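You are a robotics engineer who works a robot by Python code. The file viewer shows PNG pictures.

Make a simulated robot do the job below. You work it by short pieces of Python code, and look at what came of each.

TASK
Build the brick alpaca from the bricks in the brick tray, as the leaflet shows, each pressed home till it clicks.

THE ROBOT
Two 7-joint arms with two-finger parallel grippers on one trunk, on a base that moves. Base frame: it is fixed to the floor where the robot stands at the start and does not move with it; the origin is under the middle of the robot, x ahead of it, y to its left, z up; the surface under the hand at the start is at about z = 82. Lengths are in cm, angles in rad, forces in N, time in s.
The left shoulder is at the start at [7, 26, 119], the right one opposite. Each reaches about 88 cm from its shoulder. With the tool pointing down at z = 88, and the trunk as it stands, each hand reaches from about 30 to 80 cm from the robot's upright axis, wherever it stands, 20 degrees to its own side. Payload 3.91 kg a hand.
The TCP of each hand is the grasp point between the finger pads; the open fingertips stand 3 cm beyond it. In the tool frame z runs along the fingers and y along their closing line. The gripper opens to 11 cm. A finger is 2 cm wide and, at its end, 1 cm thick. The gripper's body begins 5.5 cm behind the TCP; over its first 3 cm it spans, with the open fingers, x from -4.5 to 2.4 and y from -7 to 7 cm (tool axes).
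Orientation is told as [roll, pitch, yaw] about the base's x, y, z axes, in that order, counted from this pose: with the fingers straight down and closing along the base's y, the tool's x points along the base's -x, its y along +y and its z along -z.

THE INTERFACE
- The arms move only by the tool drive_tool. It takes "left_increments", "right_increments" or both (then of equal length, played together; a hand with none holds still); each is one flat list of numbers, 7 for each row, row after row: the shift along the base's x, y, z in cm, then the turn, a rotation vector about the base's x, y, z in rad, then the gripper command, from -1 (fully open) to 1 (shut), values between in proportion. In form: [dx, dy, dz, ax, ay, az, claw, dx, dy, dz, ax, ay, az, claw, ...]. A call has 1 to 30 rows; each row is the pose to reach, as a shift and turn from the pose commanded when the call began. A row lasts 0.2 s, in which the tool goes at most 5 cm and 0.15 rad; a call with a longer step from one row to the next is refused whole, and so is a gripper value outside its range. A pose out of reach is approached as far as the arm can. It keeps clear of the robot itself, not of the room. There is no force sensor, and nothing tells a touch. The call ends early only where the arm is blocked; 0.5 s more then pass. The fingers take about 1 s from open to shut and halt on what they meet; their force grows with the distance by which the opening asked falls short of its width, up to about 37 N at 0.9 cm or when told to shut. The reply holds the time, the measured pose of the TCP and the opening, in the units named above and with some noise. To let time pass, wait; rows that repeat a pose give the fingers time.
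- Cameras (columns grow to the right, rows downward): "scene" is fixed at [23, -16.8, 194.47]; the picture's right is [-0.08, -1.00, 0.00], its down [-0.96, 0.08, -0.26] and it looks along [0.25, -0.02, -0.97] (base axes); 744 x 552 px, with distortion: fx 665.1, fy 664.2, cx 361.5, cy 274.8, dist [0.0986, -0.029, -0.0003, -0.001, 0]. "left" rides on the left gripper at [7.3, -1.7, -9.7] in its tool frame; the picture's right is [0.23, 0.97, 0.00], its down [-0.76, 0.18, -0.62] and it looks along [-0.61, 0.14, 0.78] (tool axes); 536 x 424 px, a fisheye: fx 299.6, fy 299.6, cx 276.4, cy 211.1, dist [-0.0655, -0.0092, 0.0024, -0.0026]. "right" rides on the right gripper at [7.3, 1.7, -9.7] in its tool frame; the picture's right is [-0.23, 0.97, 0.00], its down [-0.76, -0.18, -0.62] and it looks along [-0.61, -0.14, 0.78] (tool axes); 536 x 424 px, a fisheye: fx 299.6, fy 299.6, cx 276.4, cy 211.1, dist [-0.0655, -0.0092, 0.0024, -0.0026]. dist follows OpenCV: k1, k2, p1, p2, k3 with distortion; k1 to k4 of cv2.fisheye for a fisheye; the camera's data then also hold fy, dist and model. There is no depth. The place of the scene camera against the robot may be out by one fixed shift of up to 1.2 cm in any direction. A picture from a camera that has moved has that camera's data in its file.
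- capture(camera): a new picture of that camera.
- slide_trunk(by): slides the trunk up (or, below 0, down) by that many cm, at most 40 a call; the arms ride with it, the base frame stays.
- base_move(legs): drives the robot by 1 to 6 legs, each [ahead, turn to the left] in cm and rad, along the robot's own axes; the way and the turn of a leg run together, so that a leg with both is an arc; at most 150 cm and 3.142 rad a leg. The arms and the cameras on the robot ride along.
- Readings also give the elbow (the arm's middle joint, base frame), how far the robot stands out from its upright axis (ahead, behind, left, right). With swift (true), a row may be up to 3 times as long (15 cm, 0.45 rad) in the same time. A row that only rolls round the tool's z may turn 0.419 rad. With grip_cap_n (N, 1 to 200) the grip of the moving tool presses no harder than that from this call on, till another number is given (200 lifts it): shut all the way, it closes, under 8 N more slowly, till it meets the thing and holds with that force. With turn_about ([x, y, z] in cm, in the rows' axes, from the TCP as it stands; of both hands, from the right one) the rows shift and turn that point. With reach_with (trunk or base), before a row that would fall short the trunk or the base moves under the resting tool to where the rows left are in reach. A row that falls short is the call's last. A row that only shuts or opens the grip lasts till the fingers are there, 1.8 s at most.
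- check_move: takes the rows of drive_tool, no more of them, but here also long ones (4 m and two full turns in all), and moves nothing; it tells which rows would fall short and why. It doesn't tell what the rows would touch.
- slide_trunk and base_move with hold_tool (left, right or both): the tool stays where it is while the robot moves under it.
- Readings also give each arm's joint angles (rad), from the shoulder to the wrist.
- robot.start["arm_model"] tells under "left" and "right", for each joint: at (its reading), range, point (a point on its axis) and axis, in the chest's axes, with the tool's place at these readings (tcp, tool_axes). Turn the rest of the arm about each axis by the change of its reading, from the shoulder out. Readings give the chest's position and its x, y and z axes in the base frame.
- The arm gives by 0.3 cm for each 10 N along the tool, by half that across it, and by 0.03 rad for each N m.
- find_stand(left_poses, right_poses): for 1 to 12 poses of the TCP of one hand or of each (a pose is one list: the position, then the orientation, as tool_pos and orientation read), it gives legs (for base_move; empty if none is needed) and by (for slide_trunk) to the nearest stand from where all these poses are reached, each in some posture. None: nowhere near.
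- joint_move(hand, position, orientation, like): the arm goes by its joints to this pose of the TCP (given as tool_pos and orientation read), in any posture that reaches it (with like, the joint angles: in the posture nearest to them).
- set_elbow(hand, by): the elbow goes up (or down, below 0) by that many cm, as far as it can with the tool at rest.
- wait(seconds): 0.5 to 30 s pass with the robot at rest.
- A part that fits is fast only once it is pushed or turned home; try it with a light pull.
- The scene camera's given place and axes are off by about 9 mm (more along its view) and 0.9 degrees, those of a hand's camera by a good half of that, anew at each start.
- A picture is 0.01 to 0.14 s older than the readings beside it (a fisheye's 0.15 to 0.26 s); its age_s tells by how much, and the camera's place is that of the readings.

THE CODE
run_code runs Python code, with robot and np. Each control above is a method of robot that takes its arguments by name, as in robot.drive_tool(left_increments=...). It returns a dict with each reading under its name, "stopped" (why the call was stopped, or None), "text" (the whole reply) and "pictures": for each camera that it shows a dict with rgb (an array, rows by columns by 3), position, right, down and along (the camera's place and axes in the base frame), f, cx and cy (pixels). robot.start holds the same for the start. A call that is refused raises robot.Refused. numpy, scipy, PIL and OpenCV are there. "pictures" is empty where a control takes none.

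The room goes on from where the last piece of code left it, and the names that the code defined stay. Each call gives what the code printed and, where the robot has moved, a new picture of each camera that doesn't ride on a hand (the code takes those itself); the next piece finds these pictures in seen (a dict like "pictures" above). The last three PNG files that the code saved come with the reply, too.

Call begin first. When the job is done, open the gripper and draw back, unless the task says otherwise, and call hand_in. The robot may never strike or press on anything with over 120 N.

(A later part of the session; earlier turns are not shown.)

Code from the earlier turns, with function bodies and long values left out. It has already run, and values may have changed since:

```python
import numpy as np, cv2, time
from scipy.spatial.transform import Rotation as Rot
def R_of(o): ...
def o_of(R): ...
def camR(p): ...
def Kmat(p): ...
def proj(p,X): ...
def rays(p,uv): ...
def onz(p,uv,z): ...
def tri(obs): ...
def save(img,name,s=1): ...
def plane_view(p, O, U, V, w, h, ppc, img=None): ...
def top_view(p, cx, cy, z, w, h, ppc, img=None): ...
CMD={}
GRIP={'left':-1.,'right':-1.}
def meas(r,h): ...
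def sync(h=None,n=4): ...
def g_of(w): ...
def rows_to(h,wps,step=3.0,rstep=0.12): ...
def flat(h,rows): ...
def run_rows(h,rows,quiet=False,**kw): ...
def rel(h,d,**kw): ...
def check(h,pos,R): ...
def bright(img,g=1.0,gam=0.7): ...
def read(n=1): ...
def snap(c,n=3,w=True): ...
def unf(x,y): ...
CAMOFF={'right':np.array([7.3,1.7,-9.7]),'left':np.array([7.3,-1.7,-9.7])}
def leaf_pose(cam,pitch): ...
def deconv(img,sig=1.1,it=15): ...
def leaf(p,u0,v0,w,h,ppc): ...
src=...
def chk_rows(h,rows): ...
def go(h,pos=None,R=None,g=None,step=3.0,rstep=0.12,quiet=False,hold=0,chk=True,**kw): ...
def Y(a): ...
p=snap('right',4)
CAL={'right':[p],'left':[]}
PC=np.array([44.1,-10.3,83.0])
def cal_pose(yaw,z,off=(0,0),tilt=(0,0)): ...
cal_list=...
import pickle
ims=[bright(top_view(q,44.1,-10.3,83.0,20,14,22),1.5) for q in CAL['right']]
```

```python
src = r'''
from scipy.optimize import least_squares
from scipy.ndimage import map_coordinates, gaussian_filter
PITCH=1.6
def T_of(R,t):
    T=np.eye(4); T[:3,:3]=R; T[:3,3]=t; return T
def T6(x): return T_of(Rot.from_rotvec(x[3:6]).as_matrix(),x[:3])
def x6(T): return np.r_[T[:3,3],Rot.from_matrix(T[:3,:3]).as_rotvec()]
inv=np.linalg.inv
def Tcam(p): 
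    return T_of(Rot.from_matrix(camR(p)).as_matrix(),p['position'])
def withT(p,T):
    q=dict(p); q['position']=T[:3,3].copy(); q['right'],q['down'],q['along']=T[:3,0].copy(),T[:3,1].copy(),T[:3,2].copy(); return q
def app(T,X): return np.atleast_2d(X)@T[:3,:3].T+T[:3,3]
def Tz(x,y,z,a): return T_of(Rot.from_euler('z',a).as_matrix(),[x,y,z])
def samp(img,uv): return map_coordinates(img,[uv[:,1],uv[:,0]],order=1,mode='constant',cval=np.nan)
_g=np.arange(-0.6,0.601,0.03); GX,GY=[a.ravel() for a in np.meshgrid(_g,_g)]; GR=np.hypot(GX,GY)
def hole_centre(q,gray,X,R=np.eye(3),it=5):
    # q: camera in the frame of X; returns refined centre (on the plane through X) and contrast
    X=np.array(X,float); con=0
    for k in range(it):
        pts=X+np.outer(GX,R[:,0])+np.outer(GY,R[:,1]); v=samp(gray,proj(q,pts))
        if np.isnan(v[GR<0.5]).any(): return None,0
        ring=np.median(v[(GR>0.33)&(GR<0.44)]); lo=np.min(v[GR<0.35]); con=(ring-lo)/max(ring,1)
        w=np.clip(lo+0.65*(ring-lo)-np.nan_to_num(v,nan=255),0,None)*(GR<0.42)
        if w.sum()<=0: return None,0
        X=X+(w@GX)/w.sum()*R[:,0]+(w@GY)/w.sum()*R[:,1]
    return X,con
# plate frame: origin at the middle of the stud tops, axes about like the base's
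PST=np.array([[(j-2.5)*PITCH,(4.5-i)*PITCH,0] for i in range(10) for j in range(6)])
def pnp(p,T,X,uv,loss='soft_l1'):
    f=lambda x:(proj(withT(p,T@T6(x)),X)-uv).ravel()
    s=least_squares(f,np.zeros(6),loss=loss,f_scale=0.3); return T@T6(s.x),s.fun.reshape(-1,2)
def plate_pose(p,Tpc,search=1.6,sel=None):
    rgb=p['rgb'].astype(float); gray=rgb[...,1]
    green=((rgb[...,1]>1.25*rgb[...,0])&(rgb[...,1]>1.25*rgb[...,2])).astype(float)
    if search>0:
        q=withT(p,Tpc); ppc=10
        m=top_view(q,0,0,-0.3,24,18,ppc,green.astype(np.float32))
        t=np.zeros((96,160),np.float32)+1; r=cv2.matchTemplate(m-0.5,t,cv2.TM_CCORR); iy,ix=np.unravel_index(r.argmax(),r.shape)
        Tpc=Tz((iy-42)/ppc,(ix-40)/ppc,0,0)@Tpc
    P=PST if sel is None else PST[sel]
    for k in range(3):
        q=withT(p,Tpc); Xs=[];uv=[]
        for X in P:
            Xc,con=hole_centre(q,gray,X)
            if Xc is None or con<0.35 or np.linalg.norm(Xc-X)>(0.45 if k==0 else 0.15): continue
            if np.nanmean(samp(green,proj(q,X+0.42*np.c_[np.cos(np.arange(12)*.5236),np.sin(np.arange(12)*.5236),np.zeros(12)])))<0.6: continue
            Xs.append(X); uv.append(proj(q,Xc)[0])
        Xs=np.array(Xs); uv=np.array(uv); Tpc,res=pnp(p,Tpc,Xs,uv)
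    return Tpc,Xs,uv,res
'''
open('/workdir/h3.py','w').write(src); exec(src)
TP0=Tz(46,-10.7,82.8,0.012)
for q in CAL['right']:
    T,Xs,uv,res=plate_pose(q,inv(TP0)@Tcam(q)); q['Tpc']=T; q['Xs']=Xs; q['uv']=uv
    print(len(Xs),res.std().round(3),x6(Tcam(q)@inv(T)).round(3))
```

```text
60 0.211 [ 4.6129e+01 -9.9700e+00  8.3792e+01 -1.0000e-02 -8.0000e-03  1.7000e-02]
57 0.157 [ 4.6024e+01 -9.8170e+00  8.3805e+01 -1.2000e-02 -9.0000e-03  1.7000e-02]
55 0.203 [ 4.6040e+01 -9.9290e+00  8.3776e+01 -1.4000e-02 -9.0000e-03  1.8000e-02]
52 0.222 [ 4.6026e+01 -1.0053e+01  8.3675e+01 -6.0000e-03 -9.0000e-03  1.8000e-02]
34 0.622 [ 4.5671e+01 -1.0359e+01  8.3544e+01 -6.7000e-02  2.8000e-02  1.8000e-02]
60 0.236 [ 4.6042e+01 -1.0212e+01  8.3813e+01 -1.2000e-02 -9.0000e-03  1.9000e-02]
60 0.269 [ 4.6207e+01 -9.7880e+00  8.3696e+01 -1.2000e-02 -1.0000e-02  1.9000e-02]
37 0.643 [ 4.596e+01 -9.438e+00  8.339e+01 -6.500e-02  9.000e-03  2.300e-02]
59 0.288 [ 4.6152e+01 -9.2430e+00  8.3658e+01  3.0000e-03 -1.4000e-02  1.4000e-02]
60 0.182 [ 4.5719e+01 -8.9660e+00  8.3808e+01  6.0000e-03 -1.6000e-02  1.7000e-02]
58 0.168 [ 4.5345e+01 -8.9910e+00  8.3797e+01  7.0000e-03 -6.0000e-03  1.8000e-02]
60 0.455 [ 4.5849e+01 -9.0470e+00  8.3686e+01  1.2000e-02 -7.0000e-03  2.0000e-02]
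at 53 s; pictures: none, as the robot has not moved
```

```python
np.set_printoptions(suppress=True,linewidth=170)
def Ttool(p): return T_of(p['tR'],p['tp'])
def handeye(views,srcT,X0,TP):
    def f(x):
        X=X0@T6(x[:6]); P=TP@T6(x[6:12]); r=[]
        for q in views:
            E=inv(P)@srcT(q)@X@inv(q['Tpc']); e=x6(E); r.append(np.r_[e[:3],e[3:]*12])
        return np.concatenate(r)
    s=least_squares(f,np.zeros(12)); return X0@T6(s.x[:6]),TP@T6(s.x[6:]),s.fun.reshape(-1,6)
good=[q for i,q in enumerate(CAL['right']) if i not in (4,7,11)]
Xc,TP,res=handeye(good,Tcam,np.eye(4),Tz(46,-9.6,83.7,0.018))
for q in CAL['right']:
    T,Xs,uv,res=plate_pose(q,inv(TP)@Tcam(q)@Xc,search=0); q['Tpc']=T; q['Xs']=Xs; q['uv']=uv; print(len(Xs),res.std().round(3),end='; ')
Xc,TP,res=handeye(CAL['right'],Tcam,np.eye(4),TP); print('\ncam',x6(Xc).round(4),x6(TP).round(4)); print(res.round(3),res.std(0).round(3))
Xn=inv(Ttool(good[0]))@Tcam(good[0])
Xt,TP2,res=handeye(CAL['right'],Ttool,Xn,TP); print('tool',x6(Xt).round(4),x6(TP2).round(4)); print(res.round(3),res.std(0).round(3))
```

```text
60 0.211; 57 0.157; 54 0.205; 52 0.222; 58 0.196; 60 0.236; 60 0.269; 58 0.202; 59 0.288; 60 0.182; 58 0.168; 60 0.455; 
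cam [ 0.4802 -0.1329  0.1507 -0.009   0.0093  0.0041] [45.449  -9.6462 83.6248  0.0001 -0.0011  0.0195]
[[ 0.047 -0.009  0.022  0.012  0.006  0.001]
 [-0.025  0.107  0.02  -0.018 -0.002 -0.005]
 [-0.024 -0.005  0.045 -0.029 -0.008  0.008]
 [-0.105 -0.038 -0.039  0.054 -0.001  0.006]
 [ 0.012 -0.054  0.026 -0.012  0.031  0.011]
 [ 0.048 -0.124 -0.008  0.002 -0.037  0.005]
 [ 0.049  0.027  0.11  -0.031  0.005 -0.004]
 [-0.118  0.023 -0.111  0.002  0.002 -0.03 ]
 [ 0.063  0.03  -0.01   0.032 -0.004 -0.013]
 [-0.025  0.069  0.037 -0.017 -0.044 -0.003]
 [ 0.105 -0.006  0.039 -0.067 -0.02   0.012]
 [-0.028 -0.02  -0.131  0.072  0.071  0.012]] [0.064 0.057 0.064 0.037 0.029 0.012]
tool [ 7.237   2.1783 -9.4729 -0.4943 -0.6017  1.7179] [45.4091 -9.7898 83.5526 -0.     -0.0007  0.0253]
[[-0.052 -0.03   0.106  0.003 -0.001  0.007]
 [ 0.029  0.001 -0.032 -0.016  0.015  0.004]
 [ 0.007 -0.026  0.043 -0.036  0.004  0.007]
 [-0.086  0.036  0.029  0.055 -0.     0.003]
 [ 0.027  0.1    0.025 -0.017  0.031  0.022]
 [ 0.024 -0.099  0.034 -0.011 -0.034 -0.023]
 [ 0.084 -0.031 -0.144 -0.023 -0.014  0.013]
 [-0.043  0.052  0.009  0.003 -0.028 -0.032]
 [-0.026  0.016 -0.054  0.036 -0.004 -0.031]
 [ 0.071  0.039 -0.043 -0.013 -0.033 -0.012]
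 [-0.015 -0.008  0.17  -0.037  0.011  0.026]
 [-0.023 -0.05  -0.143  0.056  0.054  0.015]] [0.048 0.051 0.087 0.031 0.025 0.019]
at 53 s; pictures: none, as the robot has not moved
```

```python
HE={'right':dict(Xc=Xc,Xt=Xt,TPc=TP,TPt=TP2)}
go('right',[46,-20,104],Y(2.2)); go('right',[50,-38,110],Y(1.57))
go('left',[46,8,104],Y(1.57))
PC=np.array([45.4,-9.7,83.6])
def cal_pose(h,yaw,z,off=(0,0),tilt=(0,0)):
    R=Y(yaw)@Rot.from_euler('xy',tilt).as_matrix(); s=1 if h=='right' else -1
    cam=R@CAMOFF[h]; d=R@np.array([-0.42,-0.1*s,0.9])
    t=(PC[2]-(z+cam[2]))/d[2]; pos=PC-d*t-cam; pos[:2]+=off; pos[2]=z
    return pos,R
cal_list=[(1.57,93,(0,0),(0,0)),(1.57,90,(0,2),(0,0)),(1.57,90,(0,-3),(0,0)),(1.57,96,(3,0),(0,0)),(1.57,92,(-3,0),(0,0)),(0.8,92,(0,0),(0,0)),(0.2,91,(0,0),(0,0)),(0.5,94,(0,0),(0.25,0)),(1.3,94,(0,0),(0,0.25)),(1.8,94,(0,0),(-0.25,0)),(2.3,91,(0,0),(0,0)),(2.6,94,(0,0),(0,-0.25)),(3.14,91,(0,0),(0,0)),(3.9,92,(0,0),(0,0)),(3.0,95,(0,0),(0,0.25))]
for c in cal_list:
    pos,R=cal_pose('left',*c)
    try:
        go('left',pos,R); q=snap('left',3); q['cmd']=T_of(CMD['left'][1],CMD['left'][0]); CAL['left'].append(q)
    except RuntimeError as e: print('skip',c,e)
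ims=[cv2.resize(bright(q['rgb'],1.3),(357,282)) for q in CAL['left']]
while len(ims)%4: ims.append(ims[0]*0)
save(np.vstack([np.hstack(ims[i:i+4]) for i in range(0,len(ims),4)]),'a0.png')
```

```text
right at [ 46.17 -20.01 103.89] [-0.002 -0.003  2.199] w 11.01 err [ 0.17 -0.01 -0.11] [ 0.004  0.    -0.001] t 54.5
right at [ 50.18 -37.9  109.91] [ 0.002 -0.006  1.569] w 11.01 err [ 0.18  0.1  -0.09] [ 0.006  0.002 -0.001] t 56.5
left at [ 46.06   7.75 104.13] [0.001 0.001 1.568] w 11.02 err [ 0.06 -0.25  0.13] [-0.001  0.001 -0.002] t 59.0
left at [ 45.7  -11.33  93.08] [ 0.001 -0.001  1.566] w 11.02 err [-0.12 -0.02  0.08] [ 0.001  0.001 -0.004] t 61.1
left at [45.35 -7.83 90.23] [0.001 0.002 1.566] w 11.02 err [-0.14  0.08  0.23] [-0.002  0.001 -0.004] t 62.4
left at [ 45.68 -13.    90.25] [ 0.001 -0.001  1.566] w 11.02 err [ 0.19 -0.09  0.25] [ 0.001  0.001 -0.004] t 63.7
left at [ 49.21 -12.7   96.34] [0.001 0.001 1.566] w 11.02 err [0.06 0.01 0.34] [-0.001  0.001 -0.004] t 65.2
left at [ 42.63 -10.85  92.18] [-0.001  0.001  1.566] w 11.02 err [-0.08 -0.    0.18] [-0.001 -0.001 -0.004] t 66.8
left at [ 44.82 -10.86  92.24] [0.005 0.002 0.795] w 11.02 err [-0.   -0.12  0.24] [ 0.002  0.005 -0.005] t 69.0
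left at [ 44.69 -10.06  91.21] [ 0.    -0.001  0.197] w 11.02 err [-0.08 -0.03  0.21] [ 0.    -0.001 -0.003] t 70.8
left at [42.5  -9.02 94.08] [-0.249 -0.002  0.499] w 11.02 err [ 0.   -0.11  0.08] [ 0.002 -0.001 -0.001] t 72.5
left at [46.1  -9.46 94.17] [0.    0.248 1.291] w 11.02 err [ 0.05 -0.19  0.17] [ 0.002 -0.001 -0.009] t 75.0
left at [ 49.04 -11.15  93.97] [0.251 0.002 1.798] w 11.02 err [-0.06  0.05 -0.03] [-0.002  0.001 -0.002] t 77.0
left at [ 46.08 -10.16  91.05] [-0.002  0.001  2.298] w 11.02 err [ 0.08 -0.09  0.05] [ 0.001 -0.002 -0.002] t 79.0
left hand would fall short: row 3, 4 (row 3: joint 2 at its end (1 is at the shoulder); short by 1.3 cm and 0.087 rad; no clear posture reaches the last pose from here; it does with the base 20.0 cm ahead and 0.0 to the left; it does with the tool turned by [-0.14, -0.227, 0.0] rad about the base axes; with reach_with the robot looks for a place from which the rows are in reach)
skip (2.6, 94, (0, 0), (0, -0.25)) not in reach; nothing moved
left at [46.04 -9.44 91.12] [-0.002  0.     3.139] w 11.02 err [-0.04  0.06  0.12] [ 0.002 -0.    -0.001] t 81.3
left at [46.11 -8.71 92.24] [-0.001  0.001 -2.383] w 11.02 err [ 0.09 -0.02  0.24] [ 0.001 -0.     0.   ] t 83.6
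left at [45.07 -9.08 95.21] [-0.001  0.251  2.997] w 11.02 err [-0.02 -0.05  0.21] [ 0.001 -0.001 -0.003] t 86.1
at 87 s; pictures: scene, a0.png
```

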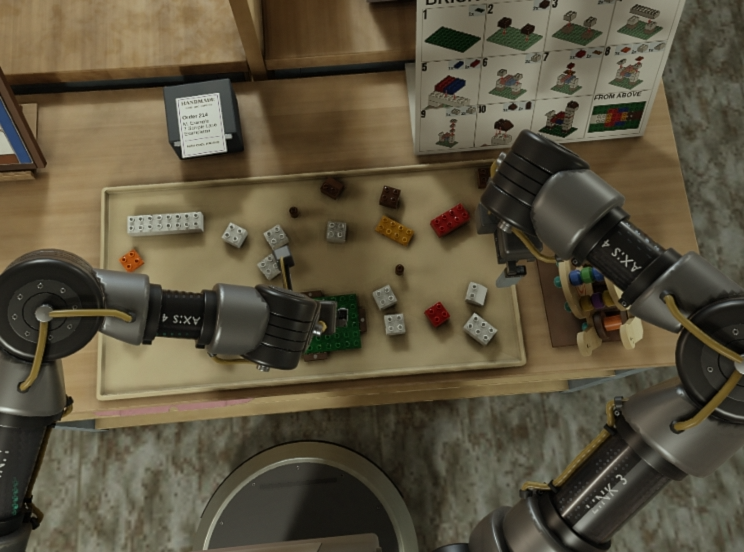

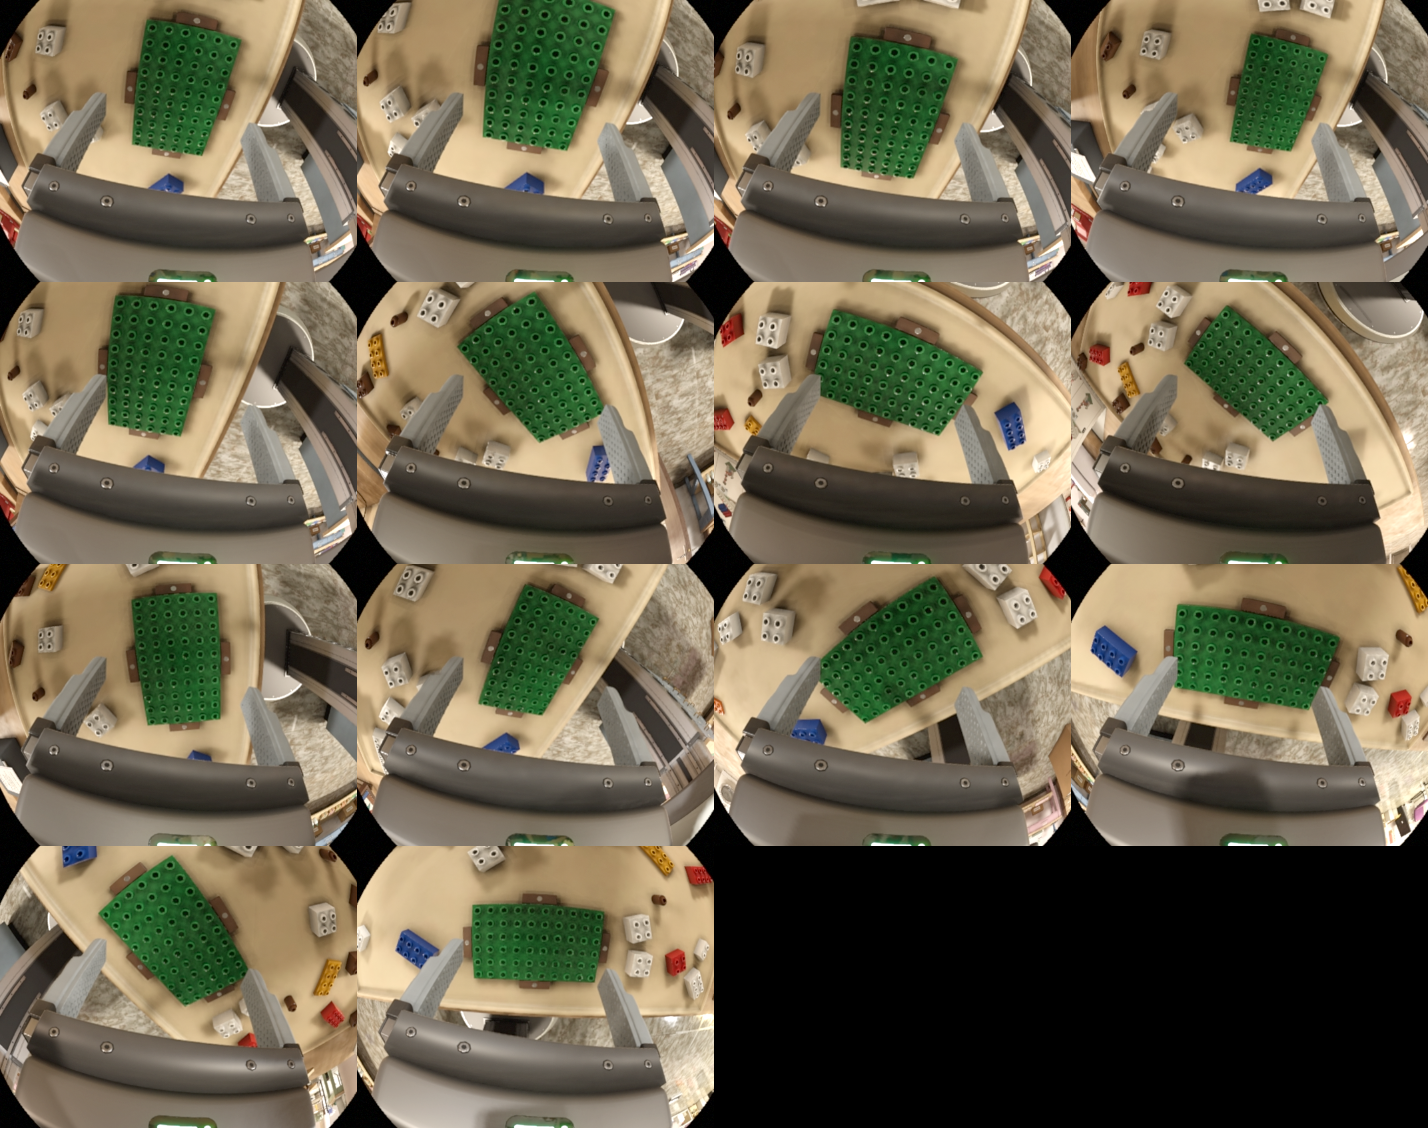

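```python
TP=HE['right']['TPc']
for q in CAL['left']:
    T,Xs,uv,res=plate_pose(q,inv(TP)@Tcam(q)); q['Tpc']=T; q['Xs']=Xs; q['uv']=uv; q['res']=res.std(); print(len(Xs),res.std().round(3),end='; ')
good=[q for q in CAL['left'] if q['res']<0.3 and len(q['Xs'])>48]
Xc,TP,res=handeye(good,Tcam,np.eye(4),TP); print()
for q in CAL['left']:
    T,Xs,uv,res=plate_pose(q,inv(TP)@Tcam(q)@Xc,search=0); q['Tpc']=T; q['Xs']=Xs; q['uv']=uv; print(len(Xs),res.std().round(3),end='; ')
Xc,TP,res=handeye(CAL['left'],Tcam,np.eye(4),TP); print('\ncam',x6(Xc).round(4),x6(TP).round(4)); print(res.round(3),res.std(0).round(3)); r1=res
Xn=inv(Ttool(good[0]))@Tcam(good[0])
Xt,TP2,res=handeye(CAL['left'],Ttool,Xn,TP); print('tool',x6(Xt).round(4),x6(TP2).round(4)); print(res.round(3),res.std(0).round(3)); r2=res
Xm,TP3,res=handeye(CAL['left'],lambda q:q['cmd'],Xn,TP); print('cmd',x6(Xm).round(4),x6(TP3).round(4)); print(res.round(3),res.std(0).round(3))
print(((r1+r2)/2).std(0),((r1+r2+res)/3).std(0))
HE['left']=dict(Xc=Xc,Xt=Xt,TPc=TP,TPt=TP2)
pickle.dump((CAL,HE),open('/workdir/cal.pkl','wb'))
```

```text
60 0.186; 56 0.125; 58 0.173; 60 0.222; 60 0.136; 60 0.168; 58 0.131; 60 0.183; 60 0.217; 60 0.205; 59 0.171; 60 0.199; 60 0.196; 60 0.213; 
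60 0.186; 56 0.125; 58 0.173; 60 0.222; 60 0.136; 60 0.168; 58 0.131; 60 0.183; 60 0.217; 60 0.205; 59 0.171; 60 0.199; 60 0.196; 60 0.213; 
cam [ 0.6515 -0.3886 -0.138   0.0006 -0.0078  0.0078] [45.4517 -9.7363 83.4168 -0.0008 -0.0028  0.0037]
[[-0.041  0.024  0.008  0.01   0.007 -0.019]
 [ 0.05   0.05  -0.006 -0.004  0.016 -0.029]
 [-0.064 -0.117  0.02  -0.041  0.03  -0.005]
 [-0.003  0.045 -0.035  0.017 -0.038 -0.012]
 [ 0.107  0.053  0.051 -0.003  0.002 -0.013]
 [-0.08   0.035  0.011 -0.032  0.014  0.027]
 [ 0.037 -0.034  0.068  0.009  0.05   0.006]
 [-0.011  0.017  0.08   0.012 -0.033 -0.016]
 [ 0.02  -0.061 -0.124  0.076 -0.014  0.017]
 [ 0.011  0.063 -0.042 -0.038  0.004 -0.012]
 [-0.052 -0.119  0.015  0.015 -0.024 -0.022]
 [ 0.022  0.036 -0.018 -0.021 -0.057  0.021]
 [ 0.009 -0.008 -0.108 -0.004 -0.018  0.025]
 [-0.005  0.016  0.077  0.004  0.062  0.032]] [0.047 0.058 0.06  0.028 0.032 0.02 ]
tool [ 7.7728 -1.2722 -9.6504 -0.5662 -0.4505  1.2842] [45.4486 -9.7233 83.5166 -0.0014 -0.0028  0.0173]
[[-0.042  0.02   0.004  0.001 -0.014 -0.001]
 [-0.051 -0.013  0.042 -0.002  0.012 -0.002]
 [ 0.016 -0.144 -0.053 -0.034  0.006  0.004]
 [-0.029  0.019  0.08   0.013 -0.032 -0.007]
 [-0.042  0.057  0.075 -0.023 -0.015  0.002]
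 [-0.018  0.015  0.041 -0.008  0.017 -0.001]
 [-0.043  0.059  0.032 -0.003  0.05  -0.009]
 [ 0.042 -0.012  0.028 -0.004 -0.007  0.022]
 [ 0.102 -0.094 -0.19   0.081  0.007 -0.01 ]
 [-0.011  0.111 -0.104 -0.005  0.019 -0.022]
 [ 0.127 -0.039 -0.002  0.026 -0.044  0.   ]
 [-0.076  0.063  0.054 -0.018 -0.056  0.004]
 [ 0.07  -0.003  0.056  0.003  0.002  0.008]
 [-0.044 -0.04  -0.062 -0.028  0.054  0.012]] [0.06  0.064 0.074 0.027 0.03  0.01 ]
cmd [ 7.7903 -1.1621 -9.5708 -0.5646 -0.4541  1.3   ] [45.4409 -9.6969 83.2816 -0.0019 -0.0028  0.0056]
[[ 0.095  0.029  0.057  0.011 -0.003 -0.003]
 [ 0.033 -0.116 -0.007  0.007  0.023 -0.005]
 [-0.118 -0.094 -0.14  -0.025  0.017  0.002]
 [-0.048  0.002 -0.094  0.022 -0.021 -0.009]
 [ 0.007 -0.012  0.035 -0.014 -0.005 -0.   ]
 [-0.035  0.069 -0.048 -0.019  0.014 -0.015]
 [ 0.038  0.086 -0.016  0.001  0.047  0.013]
 [ 0.02  -0.023  0.127  0.012 -0.031 -0.024]
 [ 0.046 -0.027 -0.014  0.049 -0.008  0.036]
 [ 0.024  0.072  0.072 -0.008  0.028 -0.017]
 [ 0.02  -0.005  0.071  0.02  -0.024 -0.002]
 [-0.025 -0.053  0.046 -0.046 -0.075  0.002]
 [-0.044  0.038 -0.012 -0.002 -0.018  0.003]
 [-0.013  0.033 -0.077 -0.007  0.056  0.02 ]] [0.05  0.058 0.071 0.022 0.033 0.015]
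[0.03183747 0.05682227 0.05501752 0.02651978 0.03033836 0.01203774] [0.02959699 0.04893646 0.04551205 0.02451643 0.03091642 0.01076743]
at 87 s; pictures: none, as the robot has not moved
```

```python
TP=Tz(45.44,-9.72,83.5,0.015)
def he_fixed(views,srcT,X0):
    def f(x):
        X=X0@T6(x); r=[]
        for q in views:
            e=x6(inv(TP)@srcT(q)@X@inv(q['Tpc'])); r.append(np.r_[e[:3],e[3:]*12])
        return np.concatenate(r)
    s=least_squares(f,np.zeros(6)); print(s.fun.reshape(-1,6).std(0).round(3),s.fun.reshape(-1,6).mean(0).round(3)); return X0@T6(s.x)
for h in HE:
    HE[h]['Xc']=he_fixed(CAL[h],Tcam,HE[h]['Xc']); HE[h]['Xt']=he_fixed(CAL[h],Ttool,HE[h]['Xt']); print(h,x6(HE[h]['Xt']))
src = r'''
def Tmean(Ts): return T_of(Rot.from_matrix([T[:3,:3] for T in Ts]).mean().as_matrix(),np.mean([T[:3,3] for T in Ts],0))
def look(h,n=3,w=True):
    p=snap(h,n,w); T=Tmean([Tcam(p)@HE[h]['Xc'],Ttool(p)@HE[h]['Xt']])
    q=withT(p,T); q['cmd']=T_of(CMD[h][1],CMD[h][0]); return q
def grid_on(im,cx,cy,w,h,ppc,d=5):
    im=np.ascontiguousarray(im)
    for x in np.arange(np.ceil((cx-h/2)/d)*d,cx+h/2,d):
        v=int((cx+h/2-x)*ppc); cv2.line(im,(0,v),(12,v),(255,255,0),1); cv2.putText(im,'%g'%x,(14,v+4),0,0.45,(0,0,255),1)
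    for y in np.arange(np.ceil((cy-w/2)/d)*d,cy+w/2,d):
        u=int((cy+w/2-y)*ppc); cv2.line(im,(u,0),(u,12),(255,255,0),1); cv2.putText(im,'%g'%y,(u-8,26),0,0.45,(0,0,255),1)
    return im
'''
open('/workdir/h3.py','a').write(src); exec(src)
go('left',[50,0,100],Y(2.2)); 
SV=[]
for pos,yaw in [([62,0,98],1.57),([60,14,98],1.57),([50,18,98],1.57)]:
    go('left',pos,Y(yaw)); SV.append(look('left'))
save(grid_on(bright(top_view(SV[0],60,-4,84.78,34,24,36),1.1),60,-4,34,24,36),'a0.png')
save(grid_on(bright(top_view(SV[1],60,12,84.78,34,24,36),1.1),60,12,34,24,36),'a1.png')
save(grid_on(bright(top_view(SV[2],48,14,84.78,34,24,36),1.1),48,14,34,24,36),'a2.png')
```

```text
[0.071 0.061 0.064 0.039 0.031 0.011] [ 0.004  0.038  0.002 -0.    -0.006 -0.001]
[0.059 0.054 0.089 0.036 0.028 0.018] [-0.015 -0.042  0.001 -0.003 -0.005  0.006]
right [ 7.17676372  2.21398695 -9.42146642 -0.49288469 -0.6048401   1.72741225]
[0.055 0.06  0.06  0.033 0.032 0.019] [ 0.006 -0.009 -0.001 -0.006 -0.02  -0.004]
[0.061 0.065 0.074 0.033 0.028 0.011] [ 0.005 -0.002  0.    -0.011 -0.021  0.001]
left [ 7.79081032 -1.27896229 -9.62269945 -0.56783557 -0.45092181  1.28641586]
left at [ 50.16  -0.05 100.21] [0.003 0.001 2.195] w 11.02 err [ 0.16 -0.05  0.21] [-0.003  0.002 -0.005] t 88.4
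left at [62.04 -0.19 98.22] [0.001 0.002 1.566] w 11.02 err [ 0.04 -0.19  0.22] [-0.002  0.001 -0.004] t 90.1
left at [60.11 13.97 98.21] [0.001 0.003 1.566] w 11.02 err [ 0.11 -0.03  0.21] [-0.003  0.001 -0.004] t 92.0
left at [49.96 17.83 98.25] [0.001 0.    1.566] w 11.02 err [-0.04 -0.17  0.25] [ 0.     0.001 -0.004] t 93.8
at 94 s; pictures: scene, a0.png, a1.png, a2.png
```

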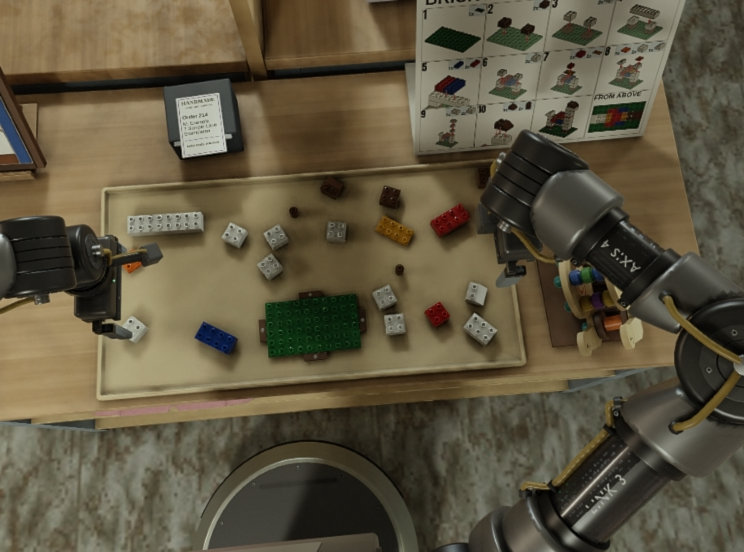

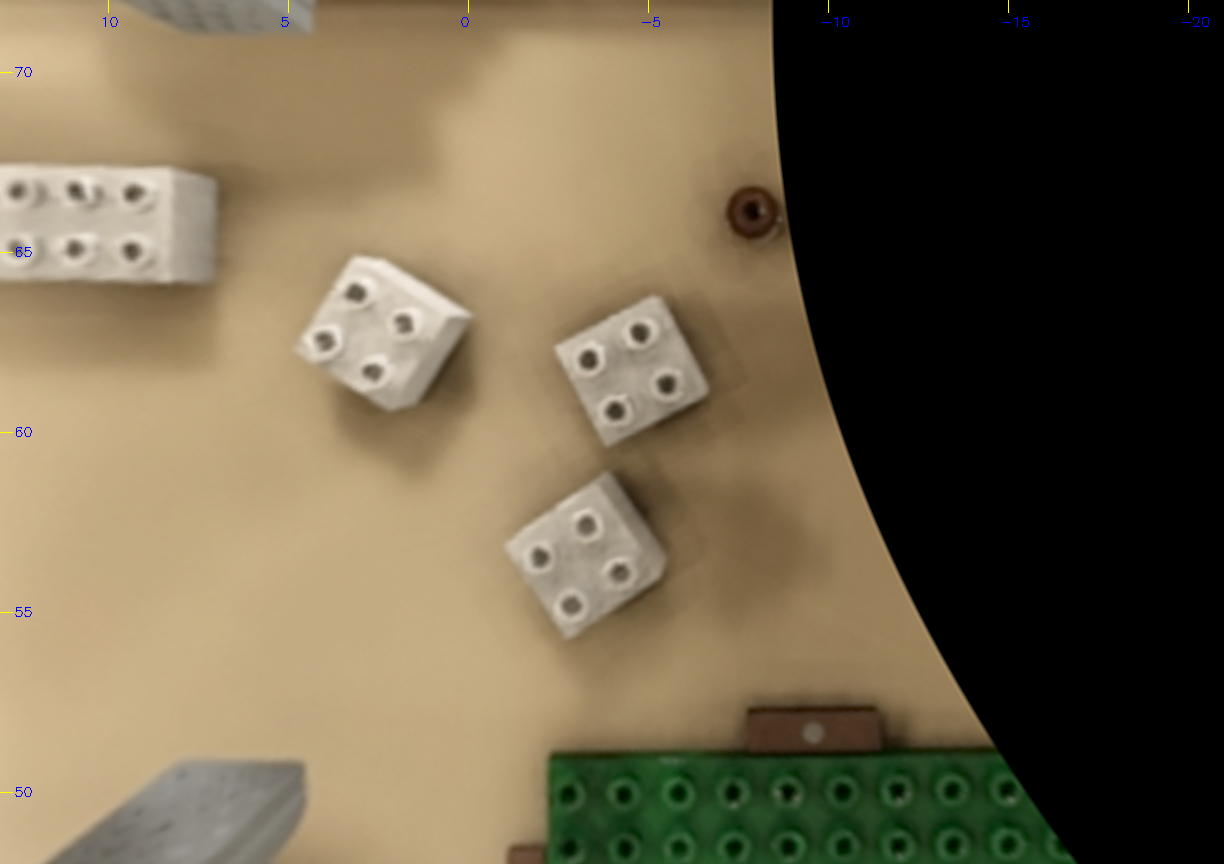

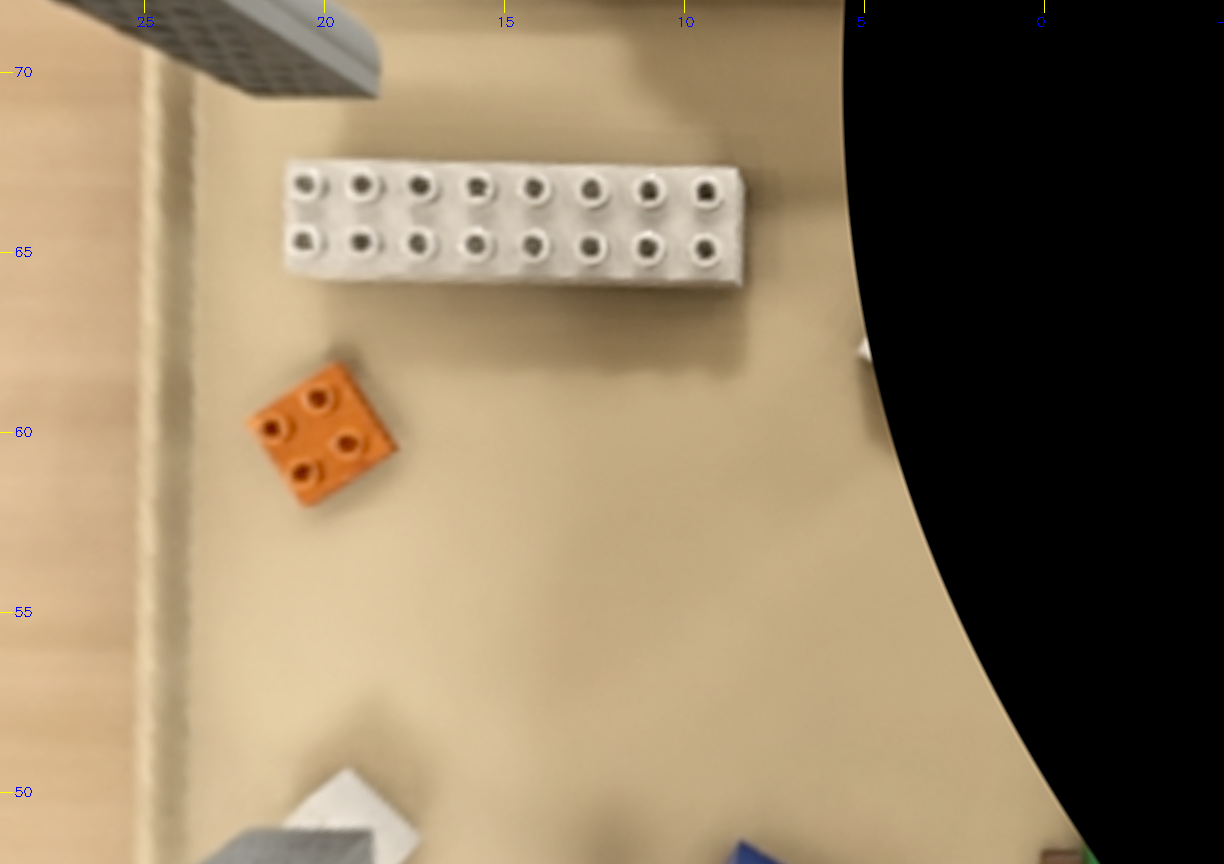

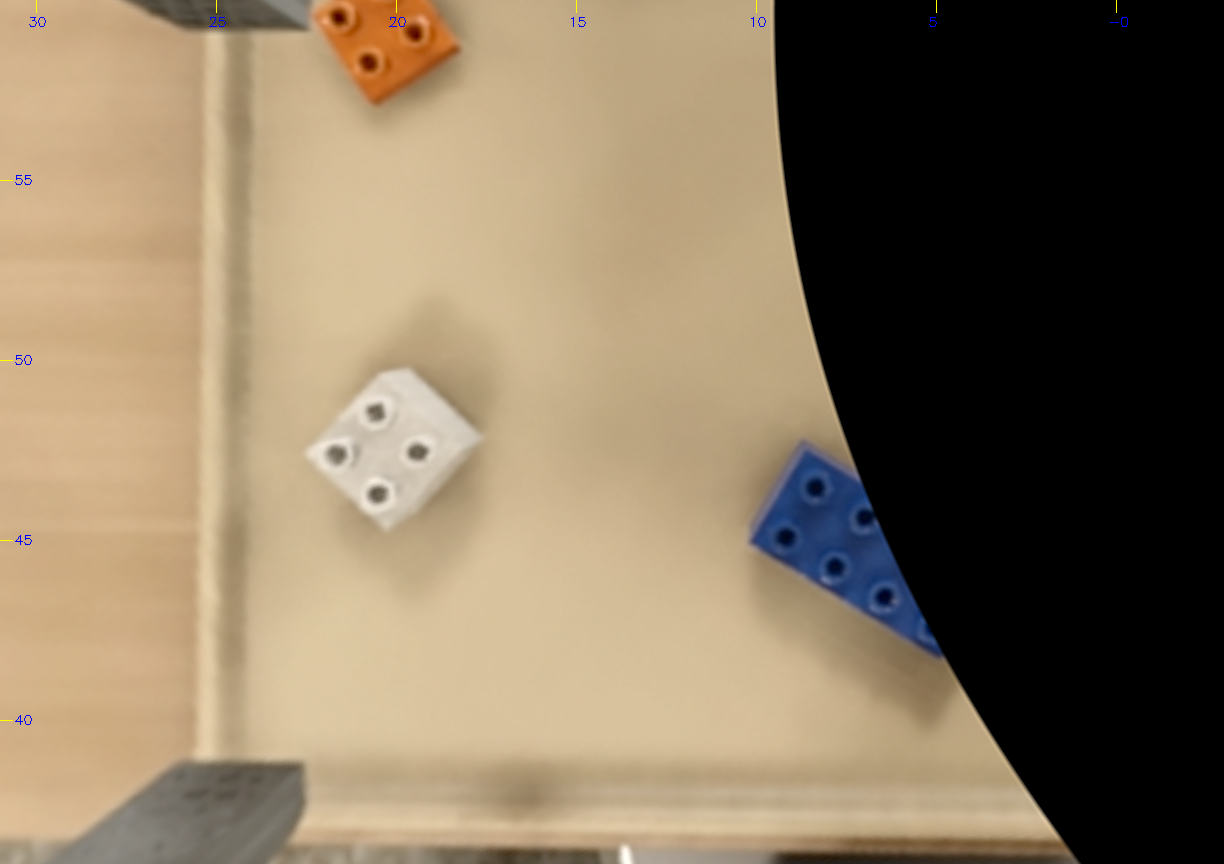

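```python
go('left',[48,28,105],Y(1.57))
SR=[]
for pos,yaw in [([45,-27,100],1.57),([58,-26,99],1.57),([62,-11,99],1.57),([63,-35,98],1.0)]:
    go('right',pos,Y(yaw)); SR.append(look('right'))
save(grid_on(bright(top_view(SR[0],47,-29,84.78,30,24,36),1.1),47,-29,30,24,36),'a0.png')
a=grid_on(bright(top_view(SR[1],62,-26,84.78,22,22,32),1.1),62,-26,22,22,32);b=grid_on(bright(top_view(SR[2],63,-13,84.78,22,22,32),1.1),63,-13,22,22,32)
save(np.hstack([b,a]),'a1.png')
save(grid_on(bright(top_view(SR[3],65,-36,84.78,26,20,40),1.1),65,-36,26,20,40),'a2.png')
```

```text
left at [ 47.95  27.88 105.21] [0.003 0.002 1.566] w 11.02 err [-0.05 -0.12  0.21] [-0.002  0.003 -0.004] t 95.9
right at [ 45.08 -26.99  99.96] [0.001 0.001 1.566] w 11.01 err [ 0.08  0.01 -0.04] [-0.001  0.001 -0.004] t 97.6
right at [ 58.07 -25.86  98.97] [ 0.003 -0.002  1.57 ] w 11.01 err [ 0.07  0.14 -0.03] [0.002 0.003 0.   ] t 99.6
right at [ 62.17 -10.85  99.03] [ 0.003 -0.003  1.567] w 11.01 err [0.17 0.15 0.03] [ 0.003  0.003 -0.003] t 101.9
right at [ 63.15 -34.87  97.8 ] [ 0.004 -0.001  1.003] w 11.01 err [ 0.15  0.13 -0.2 ] [0.003 0.003 0.003] t 104.7
at 105 s; pictures: scene, a0.png, a1.png, a2.png
```

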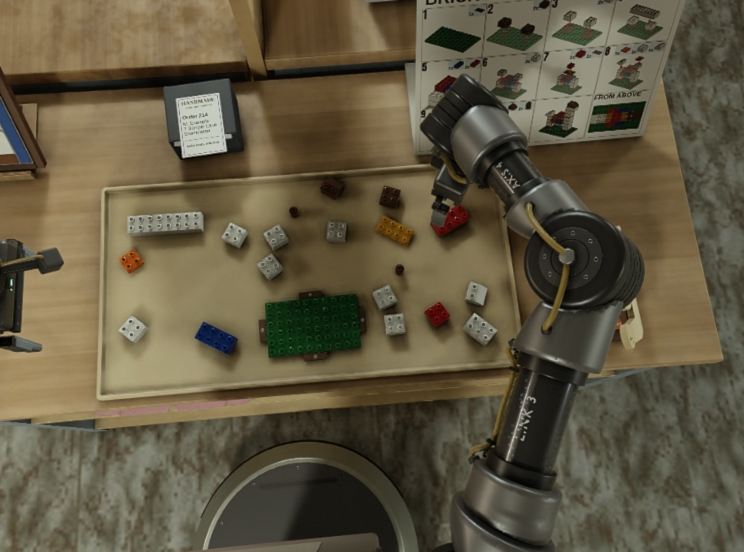

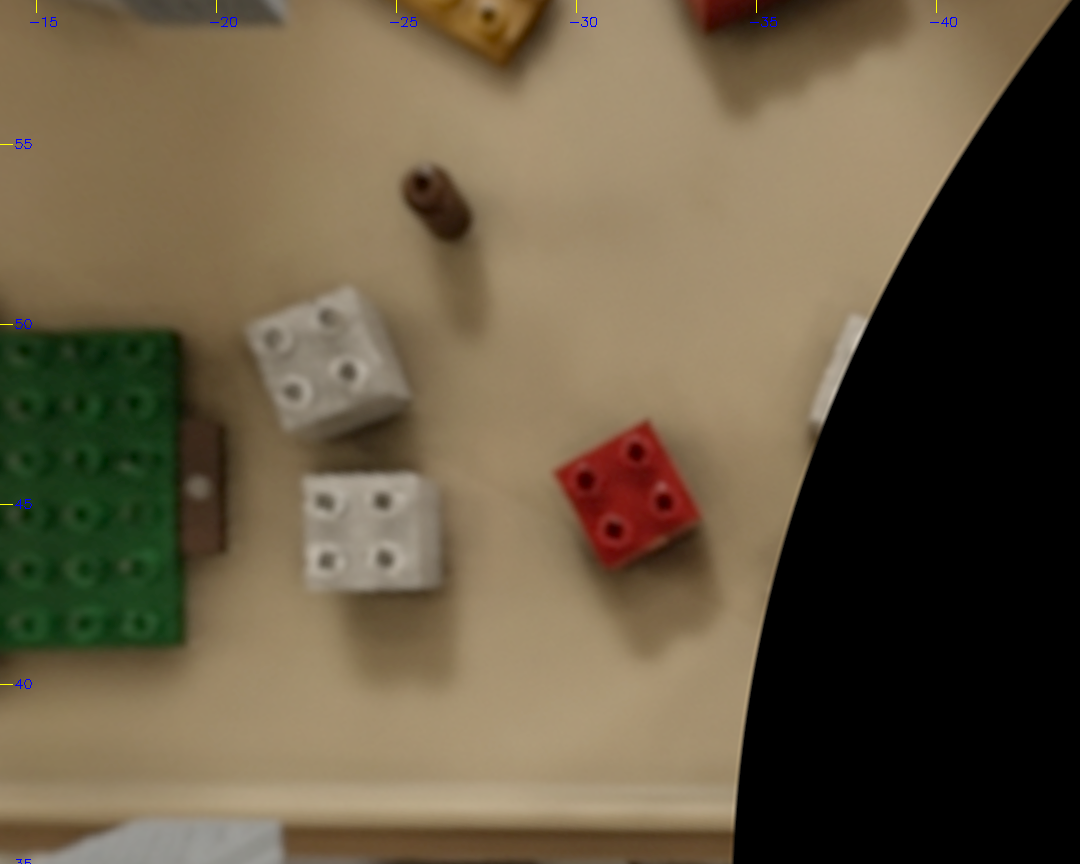

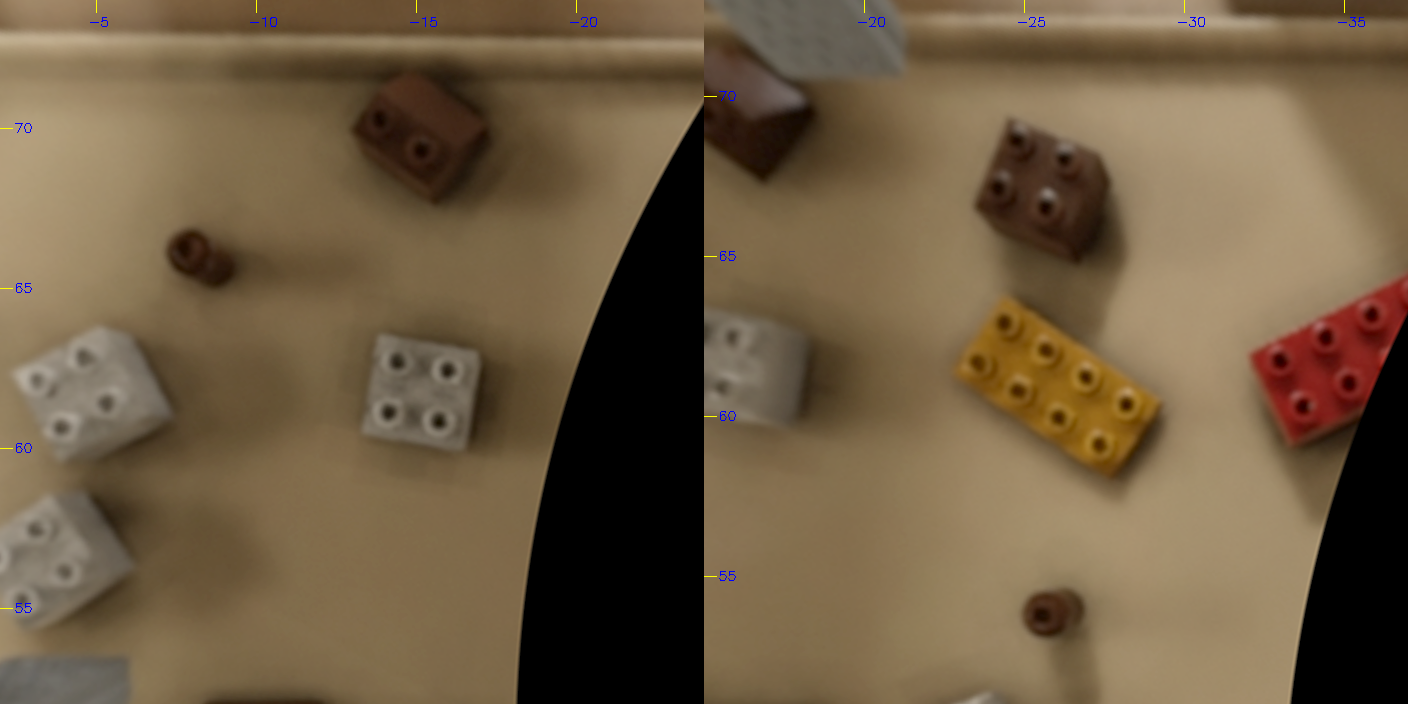

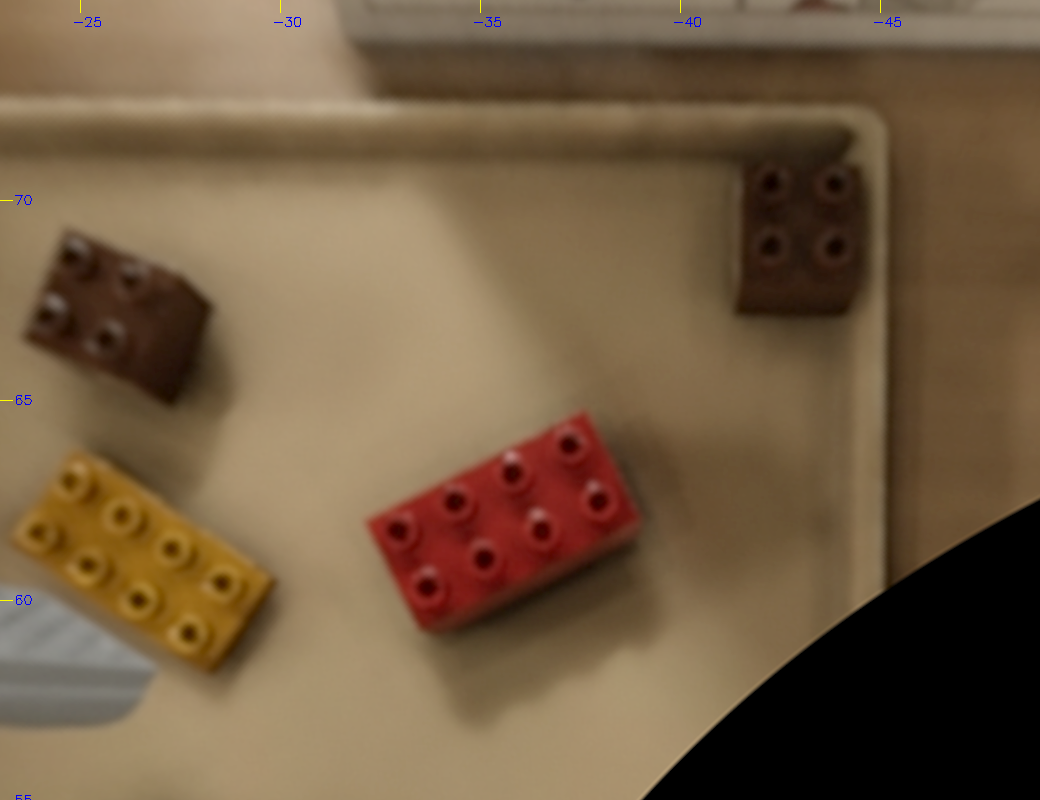

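```python
src = r'''
HB=1.92; HP=0.64; HS=0.36; GAP=0.02; ZF=82.5
def model(nx,ny,h=HB,slope=0,rnd=False):
    st=[((i-(nx-1)/2)*PITCH,(j-(ny-1)/2)*PITCH) for i in range(nx) for j in range(ny)]
    if slope: st=[s for s in st if s[1]*slope<0]   # slope falls towards slope*y
    return dict(nx=nx,ny=ny,h=h,slope=slope,rnd=rnd,st=np.array([[a,b,h+HS] for a,b in st]))
M22=model(2,2); M28=model(2,8); M42=model(4,2); M23=model(2,3); P24=model(2,4,HP); P22=model(2,2,HP); SLP=model(2,2,slope=1); SLM=model(2,2,slope=-1); EAR=model(1,1,rnd=True); BASE=model(6,10,HP)
def circ(c,r,n=24):
    a=np.linspace(0,2*np.pi,n+1); return np.array(c)+np.c_[r*np.cos(a),r*np.sin(a),0*a]
def faces(m):
    a=m['nx']*.8-GAP; b=m['ny']*.8-GAP; h=m['h']
    if m['slope']:
        s=m['slope']; prof=[(-s*b,0),(s*b,0),(s*b,0.34),(0,h),(-s*b,h)]
    else: prof=[(-b,0),(b,0),(b,h),(-b,h)]
    F=[[(-a,y,z) for y,z in prof],[(a,y,z) for y,z in prof]]
    for k in range(len(prof)):
        (y0,z0),(y1,z1)=prof[k],prof[(k+1)%len(prof)]; F.append([(-a,y0,z0),(a,y0,z0),(a,y1,z1),(-a,y1,z1)])
    out=[]; c=np.array([0,0,h*0.3])
    for f in F:
        f=np.array(f,float); n=np.cross(f[1]-f[0],f[2]-f[1]); n/=np.linalg.norm(n)
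        if n@(f[0]-c)<0: n=-n
        out.append((f,n))
    return out
def vis_edges(m,campos):
    E={}
    for f,n in faces(m):
        if n@(campos-f[0])>0:
            for k in range(len(f)):
                a,b=tuple(f[k].round(4)),tuple(f[(k+1)%len(f)].round(4)); key=tuple(sorted([a,b])); E[key]=E.get(key,0)+1
    return [(np.array(a),np.array(b),c==1) for (a,b),c in E.items()]
def wire(m,campos,studs=True):
    L=[]
    if m['rnd']: L+=[circ([0,0,m['h']],0.78),circ([0,0,0],0.62),circ([0,0,0.36],0.78)]
    else: L+=[np.linspace(a,b,8) for a,b,s in vis_edges(m,campos)]
    if studs: L+=[circ(s,0.48) for s in m['st']]
    return L
def overlay(q,items,c=None,half=60,z=6,g=1.2,gam=0.7,both=True):
    if c is None: c=app(items[0][0],[0,0,1])[0]
    uv=proj(q,c)[0]; u0,v0=int(uv[0]-half),int(uv[1]-half)
    M=np.array([[z,0,-(u0-.5)*z-.5],[0,z,-(v0-.5)*z-.5]],float)
    im=cv2.warpAffine(bright(q['rgb'],g,gam),M,(2*half*z,2*half*z),flags=cv2.INTER_CUBIC); raw=im.copy()
    cols=[(0,255,255),(255,0,255),(255,255,0),(0,128,255)]
    for k,(T,m) in enumerate(items):
        for l in (wire(m,app(inv(T),q['position'])[0]) if isinstance(m,dict) else m):
            pts=(proj(q,app(T,l))-[u0-.5,v0-.5])*z-.5
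            cv2.polylines(im,[(pts*16).astype(np.int32)],False,cols[k%4],1,cv2.LINE_AA,4)
    im=im[::-1,::-1]; raw=raw[::-1,::-1]
    return np.hstack([raw,im]) if both else im
def gray_of(q,ch=None):
    return q['rgb'].astype(float).max(2) if ch is None else q['rgb'][...,ch].astype(float)
def fit_floor(q,m,x,y,a,z=None,verbose=True,ch=None):
    z=ZF if z is None else z; g=gray_of(q,ch)
    # coarse search
    best=None; ring=circ([0,0,0],0.39,10)[:-1]; core=np.vstack([[0,0,0],circ([0,0,0],0.12,4)[:-1]])
    for da in ([0] if m['rnd'] else np.arange(-0.15,0.151,0.05)):
        S0=app(Tz(x,y,z,a+da),m['st']); d=np.arange(-0.7,0.71,0.07); D=np.array([[i,j,0] for i in d for j in d])
        def mean_at(o):
            P=D[:,None,None]+S0[None,:,None]+o[None,None]; return samp(g,proj(q,P.reshape(-1,3))).reshape(len(D),len(S0),-1)
        r=np.median(mean_at(ring),2); c=mean_at(core).mean(2); sc=np.nan_to_num((r-c)/(r+5)).mean(1); k=sc.argmax()
        if best is None or sc[k]>best[0]: best=(sc[k],x+D[k,0],y+D[k,1],a+da)
    sc,x,y,a=best; A=[];B=[]
    for s,X in zip(m['st'],app(Tz(x,y,z,a),m['st'])):
        Xc,con=hole_centre(q,g,X)
        if Xc is not None and con>0.12 and np.linalg.norm(Xc-X)<0.25: A.append(s);B.append(Xc)
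    A=np.array(A);B=np.array(B)
    if len(A)==1: x,y=(B[0]-app(Tz(0,0,0,a),A)[0])[:2]; res=0; s=1
    else:
        o=least_squares(lambda v:(app(Tz(v[0],v[1],z,v[2]),A)-B)[:,:2].ravel(),[x,y,a]); x,y,a=o.x; res=o.fun.std()
        s=np.linalg.norm(B-B.mean(0))/np.linalg.norm(A-A.mean(0))
    if verbose: print('fit x %.2f y %.2f yaw %.3f score %.2f n %d/%d res %.3f scale %.3f'%(x,y,a,sc,len(A),len(m['st']),res,s))
    return np.array([x,y,a])
def Tf(b,z=None): return Tz(b[0],b[1],ZF if z is None else z,b[2])
'''
open('/workdir/h4.py','w').write(src); exec(src)
B={}
B['w1']=fit_floor(SV[0],M22,62.7,2.9,-0.58); B['w2']=fit_floor(SV[0],M22,61.7,-4.4,0.48); B['w3']=fit_floor(SV[0],M22,56.3,-3.1,0.6)
fit_floor(SR[2],M22,61.7,-4.4,0.48)
B['long']=fit_floor(SV[1],M28,66,15,-0.02); fit_floor(SV[0],M28,66,15,-0.02)
B['w4']=fit_floor(SV[2],M22,47.4,20.5,0.8); B['w5']=fit_floor(SR[2],M22,61.8,-15.1,-0.18); B['w6']=fit_floor(SR[0],M22,49.1,-22.6,0.38); B['w7']=fit_floor(SR[0],M22,44.3,-23.9,0.03)
B['r22']=fit_floor(SR[0],M22,45.4,-31.4,0.5); B['br1']=fit_floor(SR[1],M22,67.6,-25.3,-0.38); fit_floor(SR[3],M22,67.6,-25.3,-0.38); B['br2']=fit_floor(SR[3],M22,69.6,-43.1,0)
B['red']=fit_floor(SR[3],M42,62.1,-35.4,0.47-np.pi/2); B['yel']=fit_floor(SR[1],P24,61,-25.4,-0.58); fit_floor(SR[3],P24,61.2,-25.4,-0.58)
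B['ora']=fit_floor(SV[1],P22,59.9,21,0.58); fit_floor(SV[2],P22,59.9,21,0.58)
B['e1']=fit_floor(SV[0],EAR,66.1,-7.9,0); B['e2']=fit_floor(SR[1],EAR,53.8,-25.6,0);fit_floor(SR[0],EAR,53.8,-25.6,0); B['bsl']=fit_floor(SR[2],SLM,70.4,-15,np.pi/2-0.62-np.pi/2+np.pi/2)
save(overlay(SV[0],[(Tf(B['w1']),M22),(Tf(B['long']),M28)],half=55,z=6),'a0.png')
save(overlay(CAL['left'][10] if False else SV[2],[(Tf(B['w4']),M22)],half=40,z=8),'a1.png')
save(overlay(SR[3],[(Tf(B['br1']),M22),(Tf(B['yel']),P24)],half=55,z=6),'a2.png')
```

```text
fit x 62.76 y 2.88 yaw -0.576 score 0.57 n 4/4 res 0.012 scale 0.990
fit x 61.65 y -4.44 yaw 0.480 score 0.71 n 4/4 res 0.004 scale 1.005
fit x 56.29 y -3.11 yaw 0.600 score 0.56 n 4/4 res 0.014 scale 0.994
fit x 61.72 y -4.28 yaw 0.465 score 0.40 n 4/4 res 0.018 scale 1.001
fit x 65.97 y 14.97 yaw -0.021 score 0.66 n 16/16 res 0.012 scale 0.997
fit x 65.94 y 14.89 yaw -0.021 score 0.46 n 16/16 res 0.028 scale 0.994
fit x 47.40 y 20.52 yaw 0.808 score 0.58 n 4/4 res 0.010 scale 0.997
fit x 61.76 y -15.08 yaw -0.170 score 0.66 n 4/4 res 0.005 scale 0.999
fit x 49.12 y -22.61 yaw 0.354 score 0.38 n 4/4 res 0.022 scale 1.012
fit x 44.25 y -23.86 yaw 0.027 score 0.47 n 4/4 res 0.012 scale 1.008
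fit x 45.34 y -31.37 yaw 0.508 score 0.56 n 4/4 res 0.009 scale 0.990
fit x 67.51 y -25.24 yaw -0.375 score 0.58 n 4/4 res 0.014 scale 0.987
fit x 67.49 y -25.24 yaw -0.389 score 0.49 n 2/4 res 0.012 scale 0.979
fit x 69.61 y -43.08 yaw -0.003 score 0.55 n 4/4 res 0.016 scale 0.996
fit x 62.08 y -35.47 yaw -1.105 score 0.60 n 8/8 res 0.011 scale 0.997
fit x 61.26 y -25.50 yaw -0.591 score 0.52 n 8/8 res 0.016 scale 1.004
fit x 61.26 y -25.48 yaw -0.588 score 0.45 n 8/8 res 0.019 scale 1.002
fit x 59.81 y 21.18 yaw 0.577 score 0.48 n 4/4 res 0.018 scale 0.996
fit x 59.74 y 21.12 yaw 0.581 score 0.60 n 4/4 res 0.005 scale 0.997
fit x 66.12 y -7.88 yaw 0.000 score 0.71 n 1/1 res 0.000 scale 1.000
fit x 53.76 y -25.57 yaw 0.000 score 0.58 n 1/1 res 0.000 scale 1.000
fit x 53.87 y -25.72 yaw 0.000 score 0.58 n 1/1 res 0.000 scale 1.000
fit x 70.41 y -15.01 yaw 0.928 score 0.53 n 2/2 res 0.004 scale 1.007
at 105 s; pictures: a0.png, a1.png, a2.png
```

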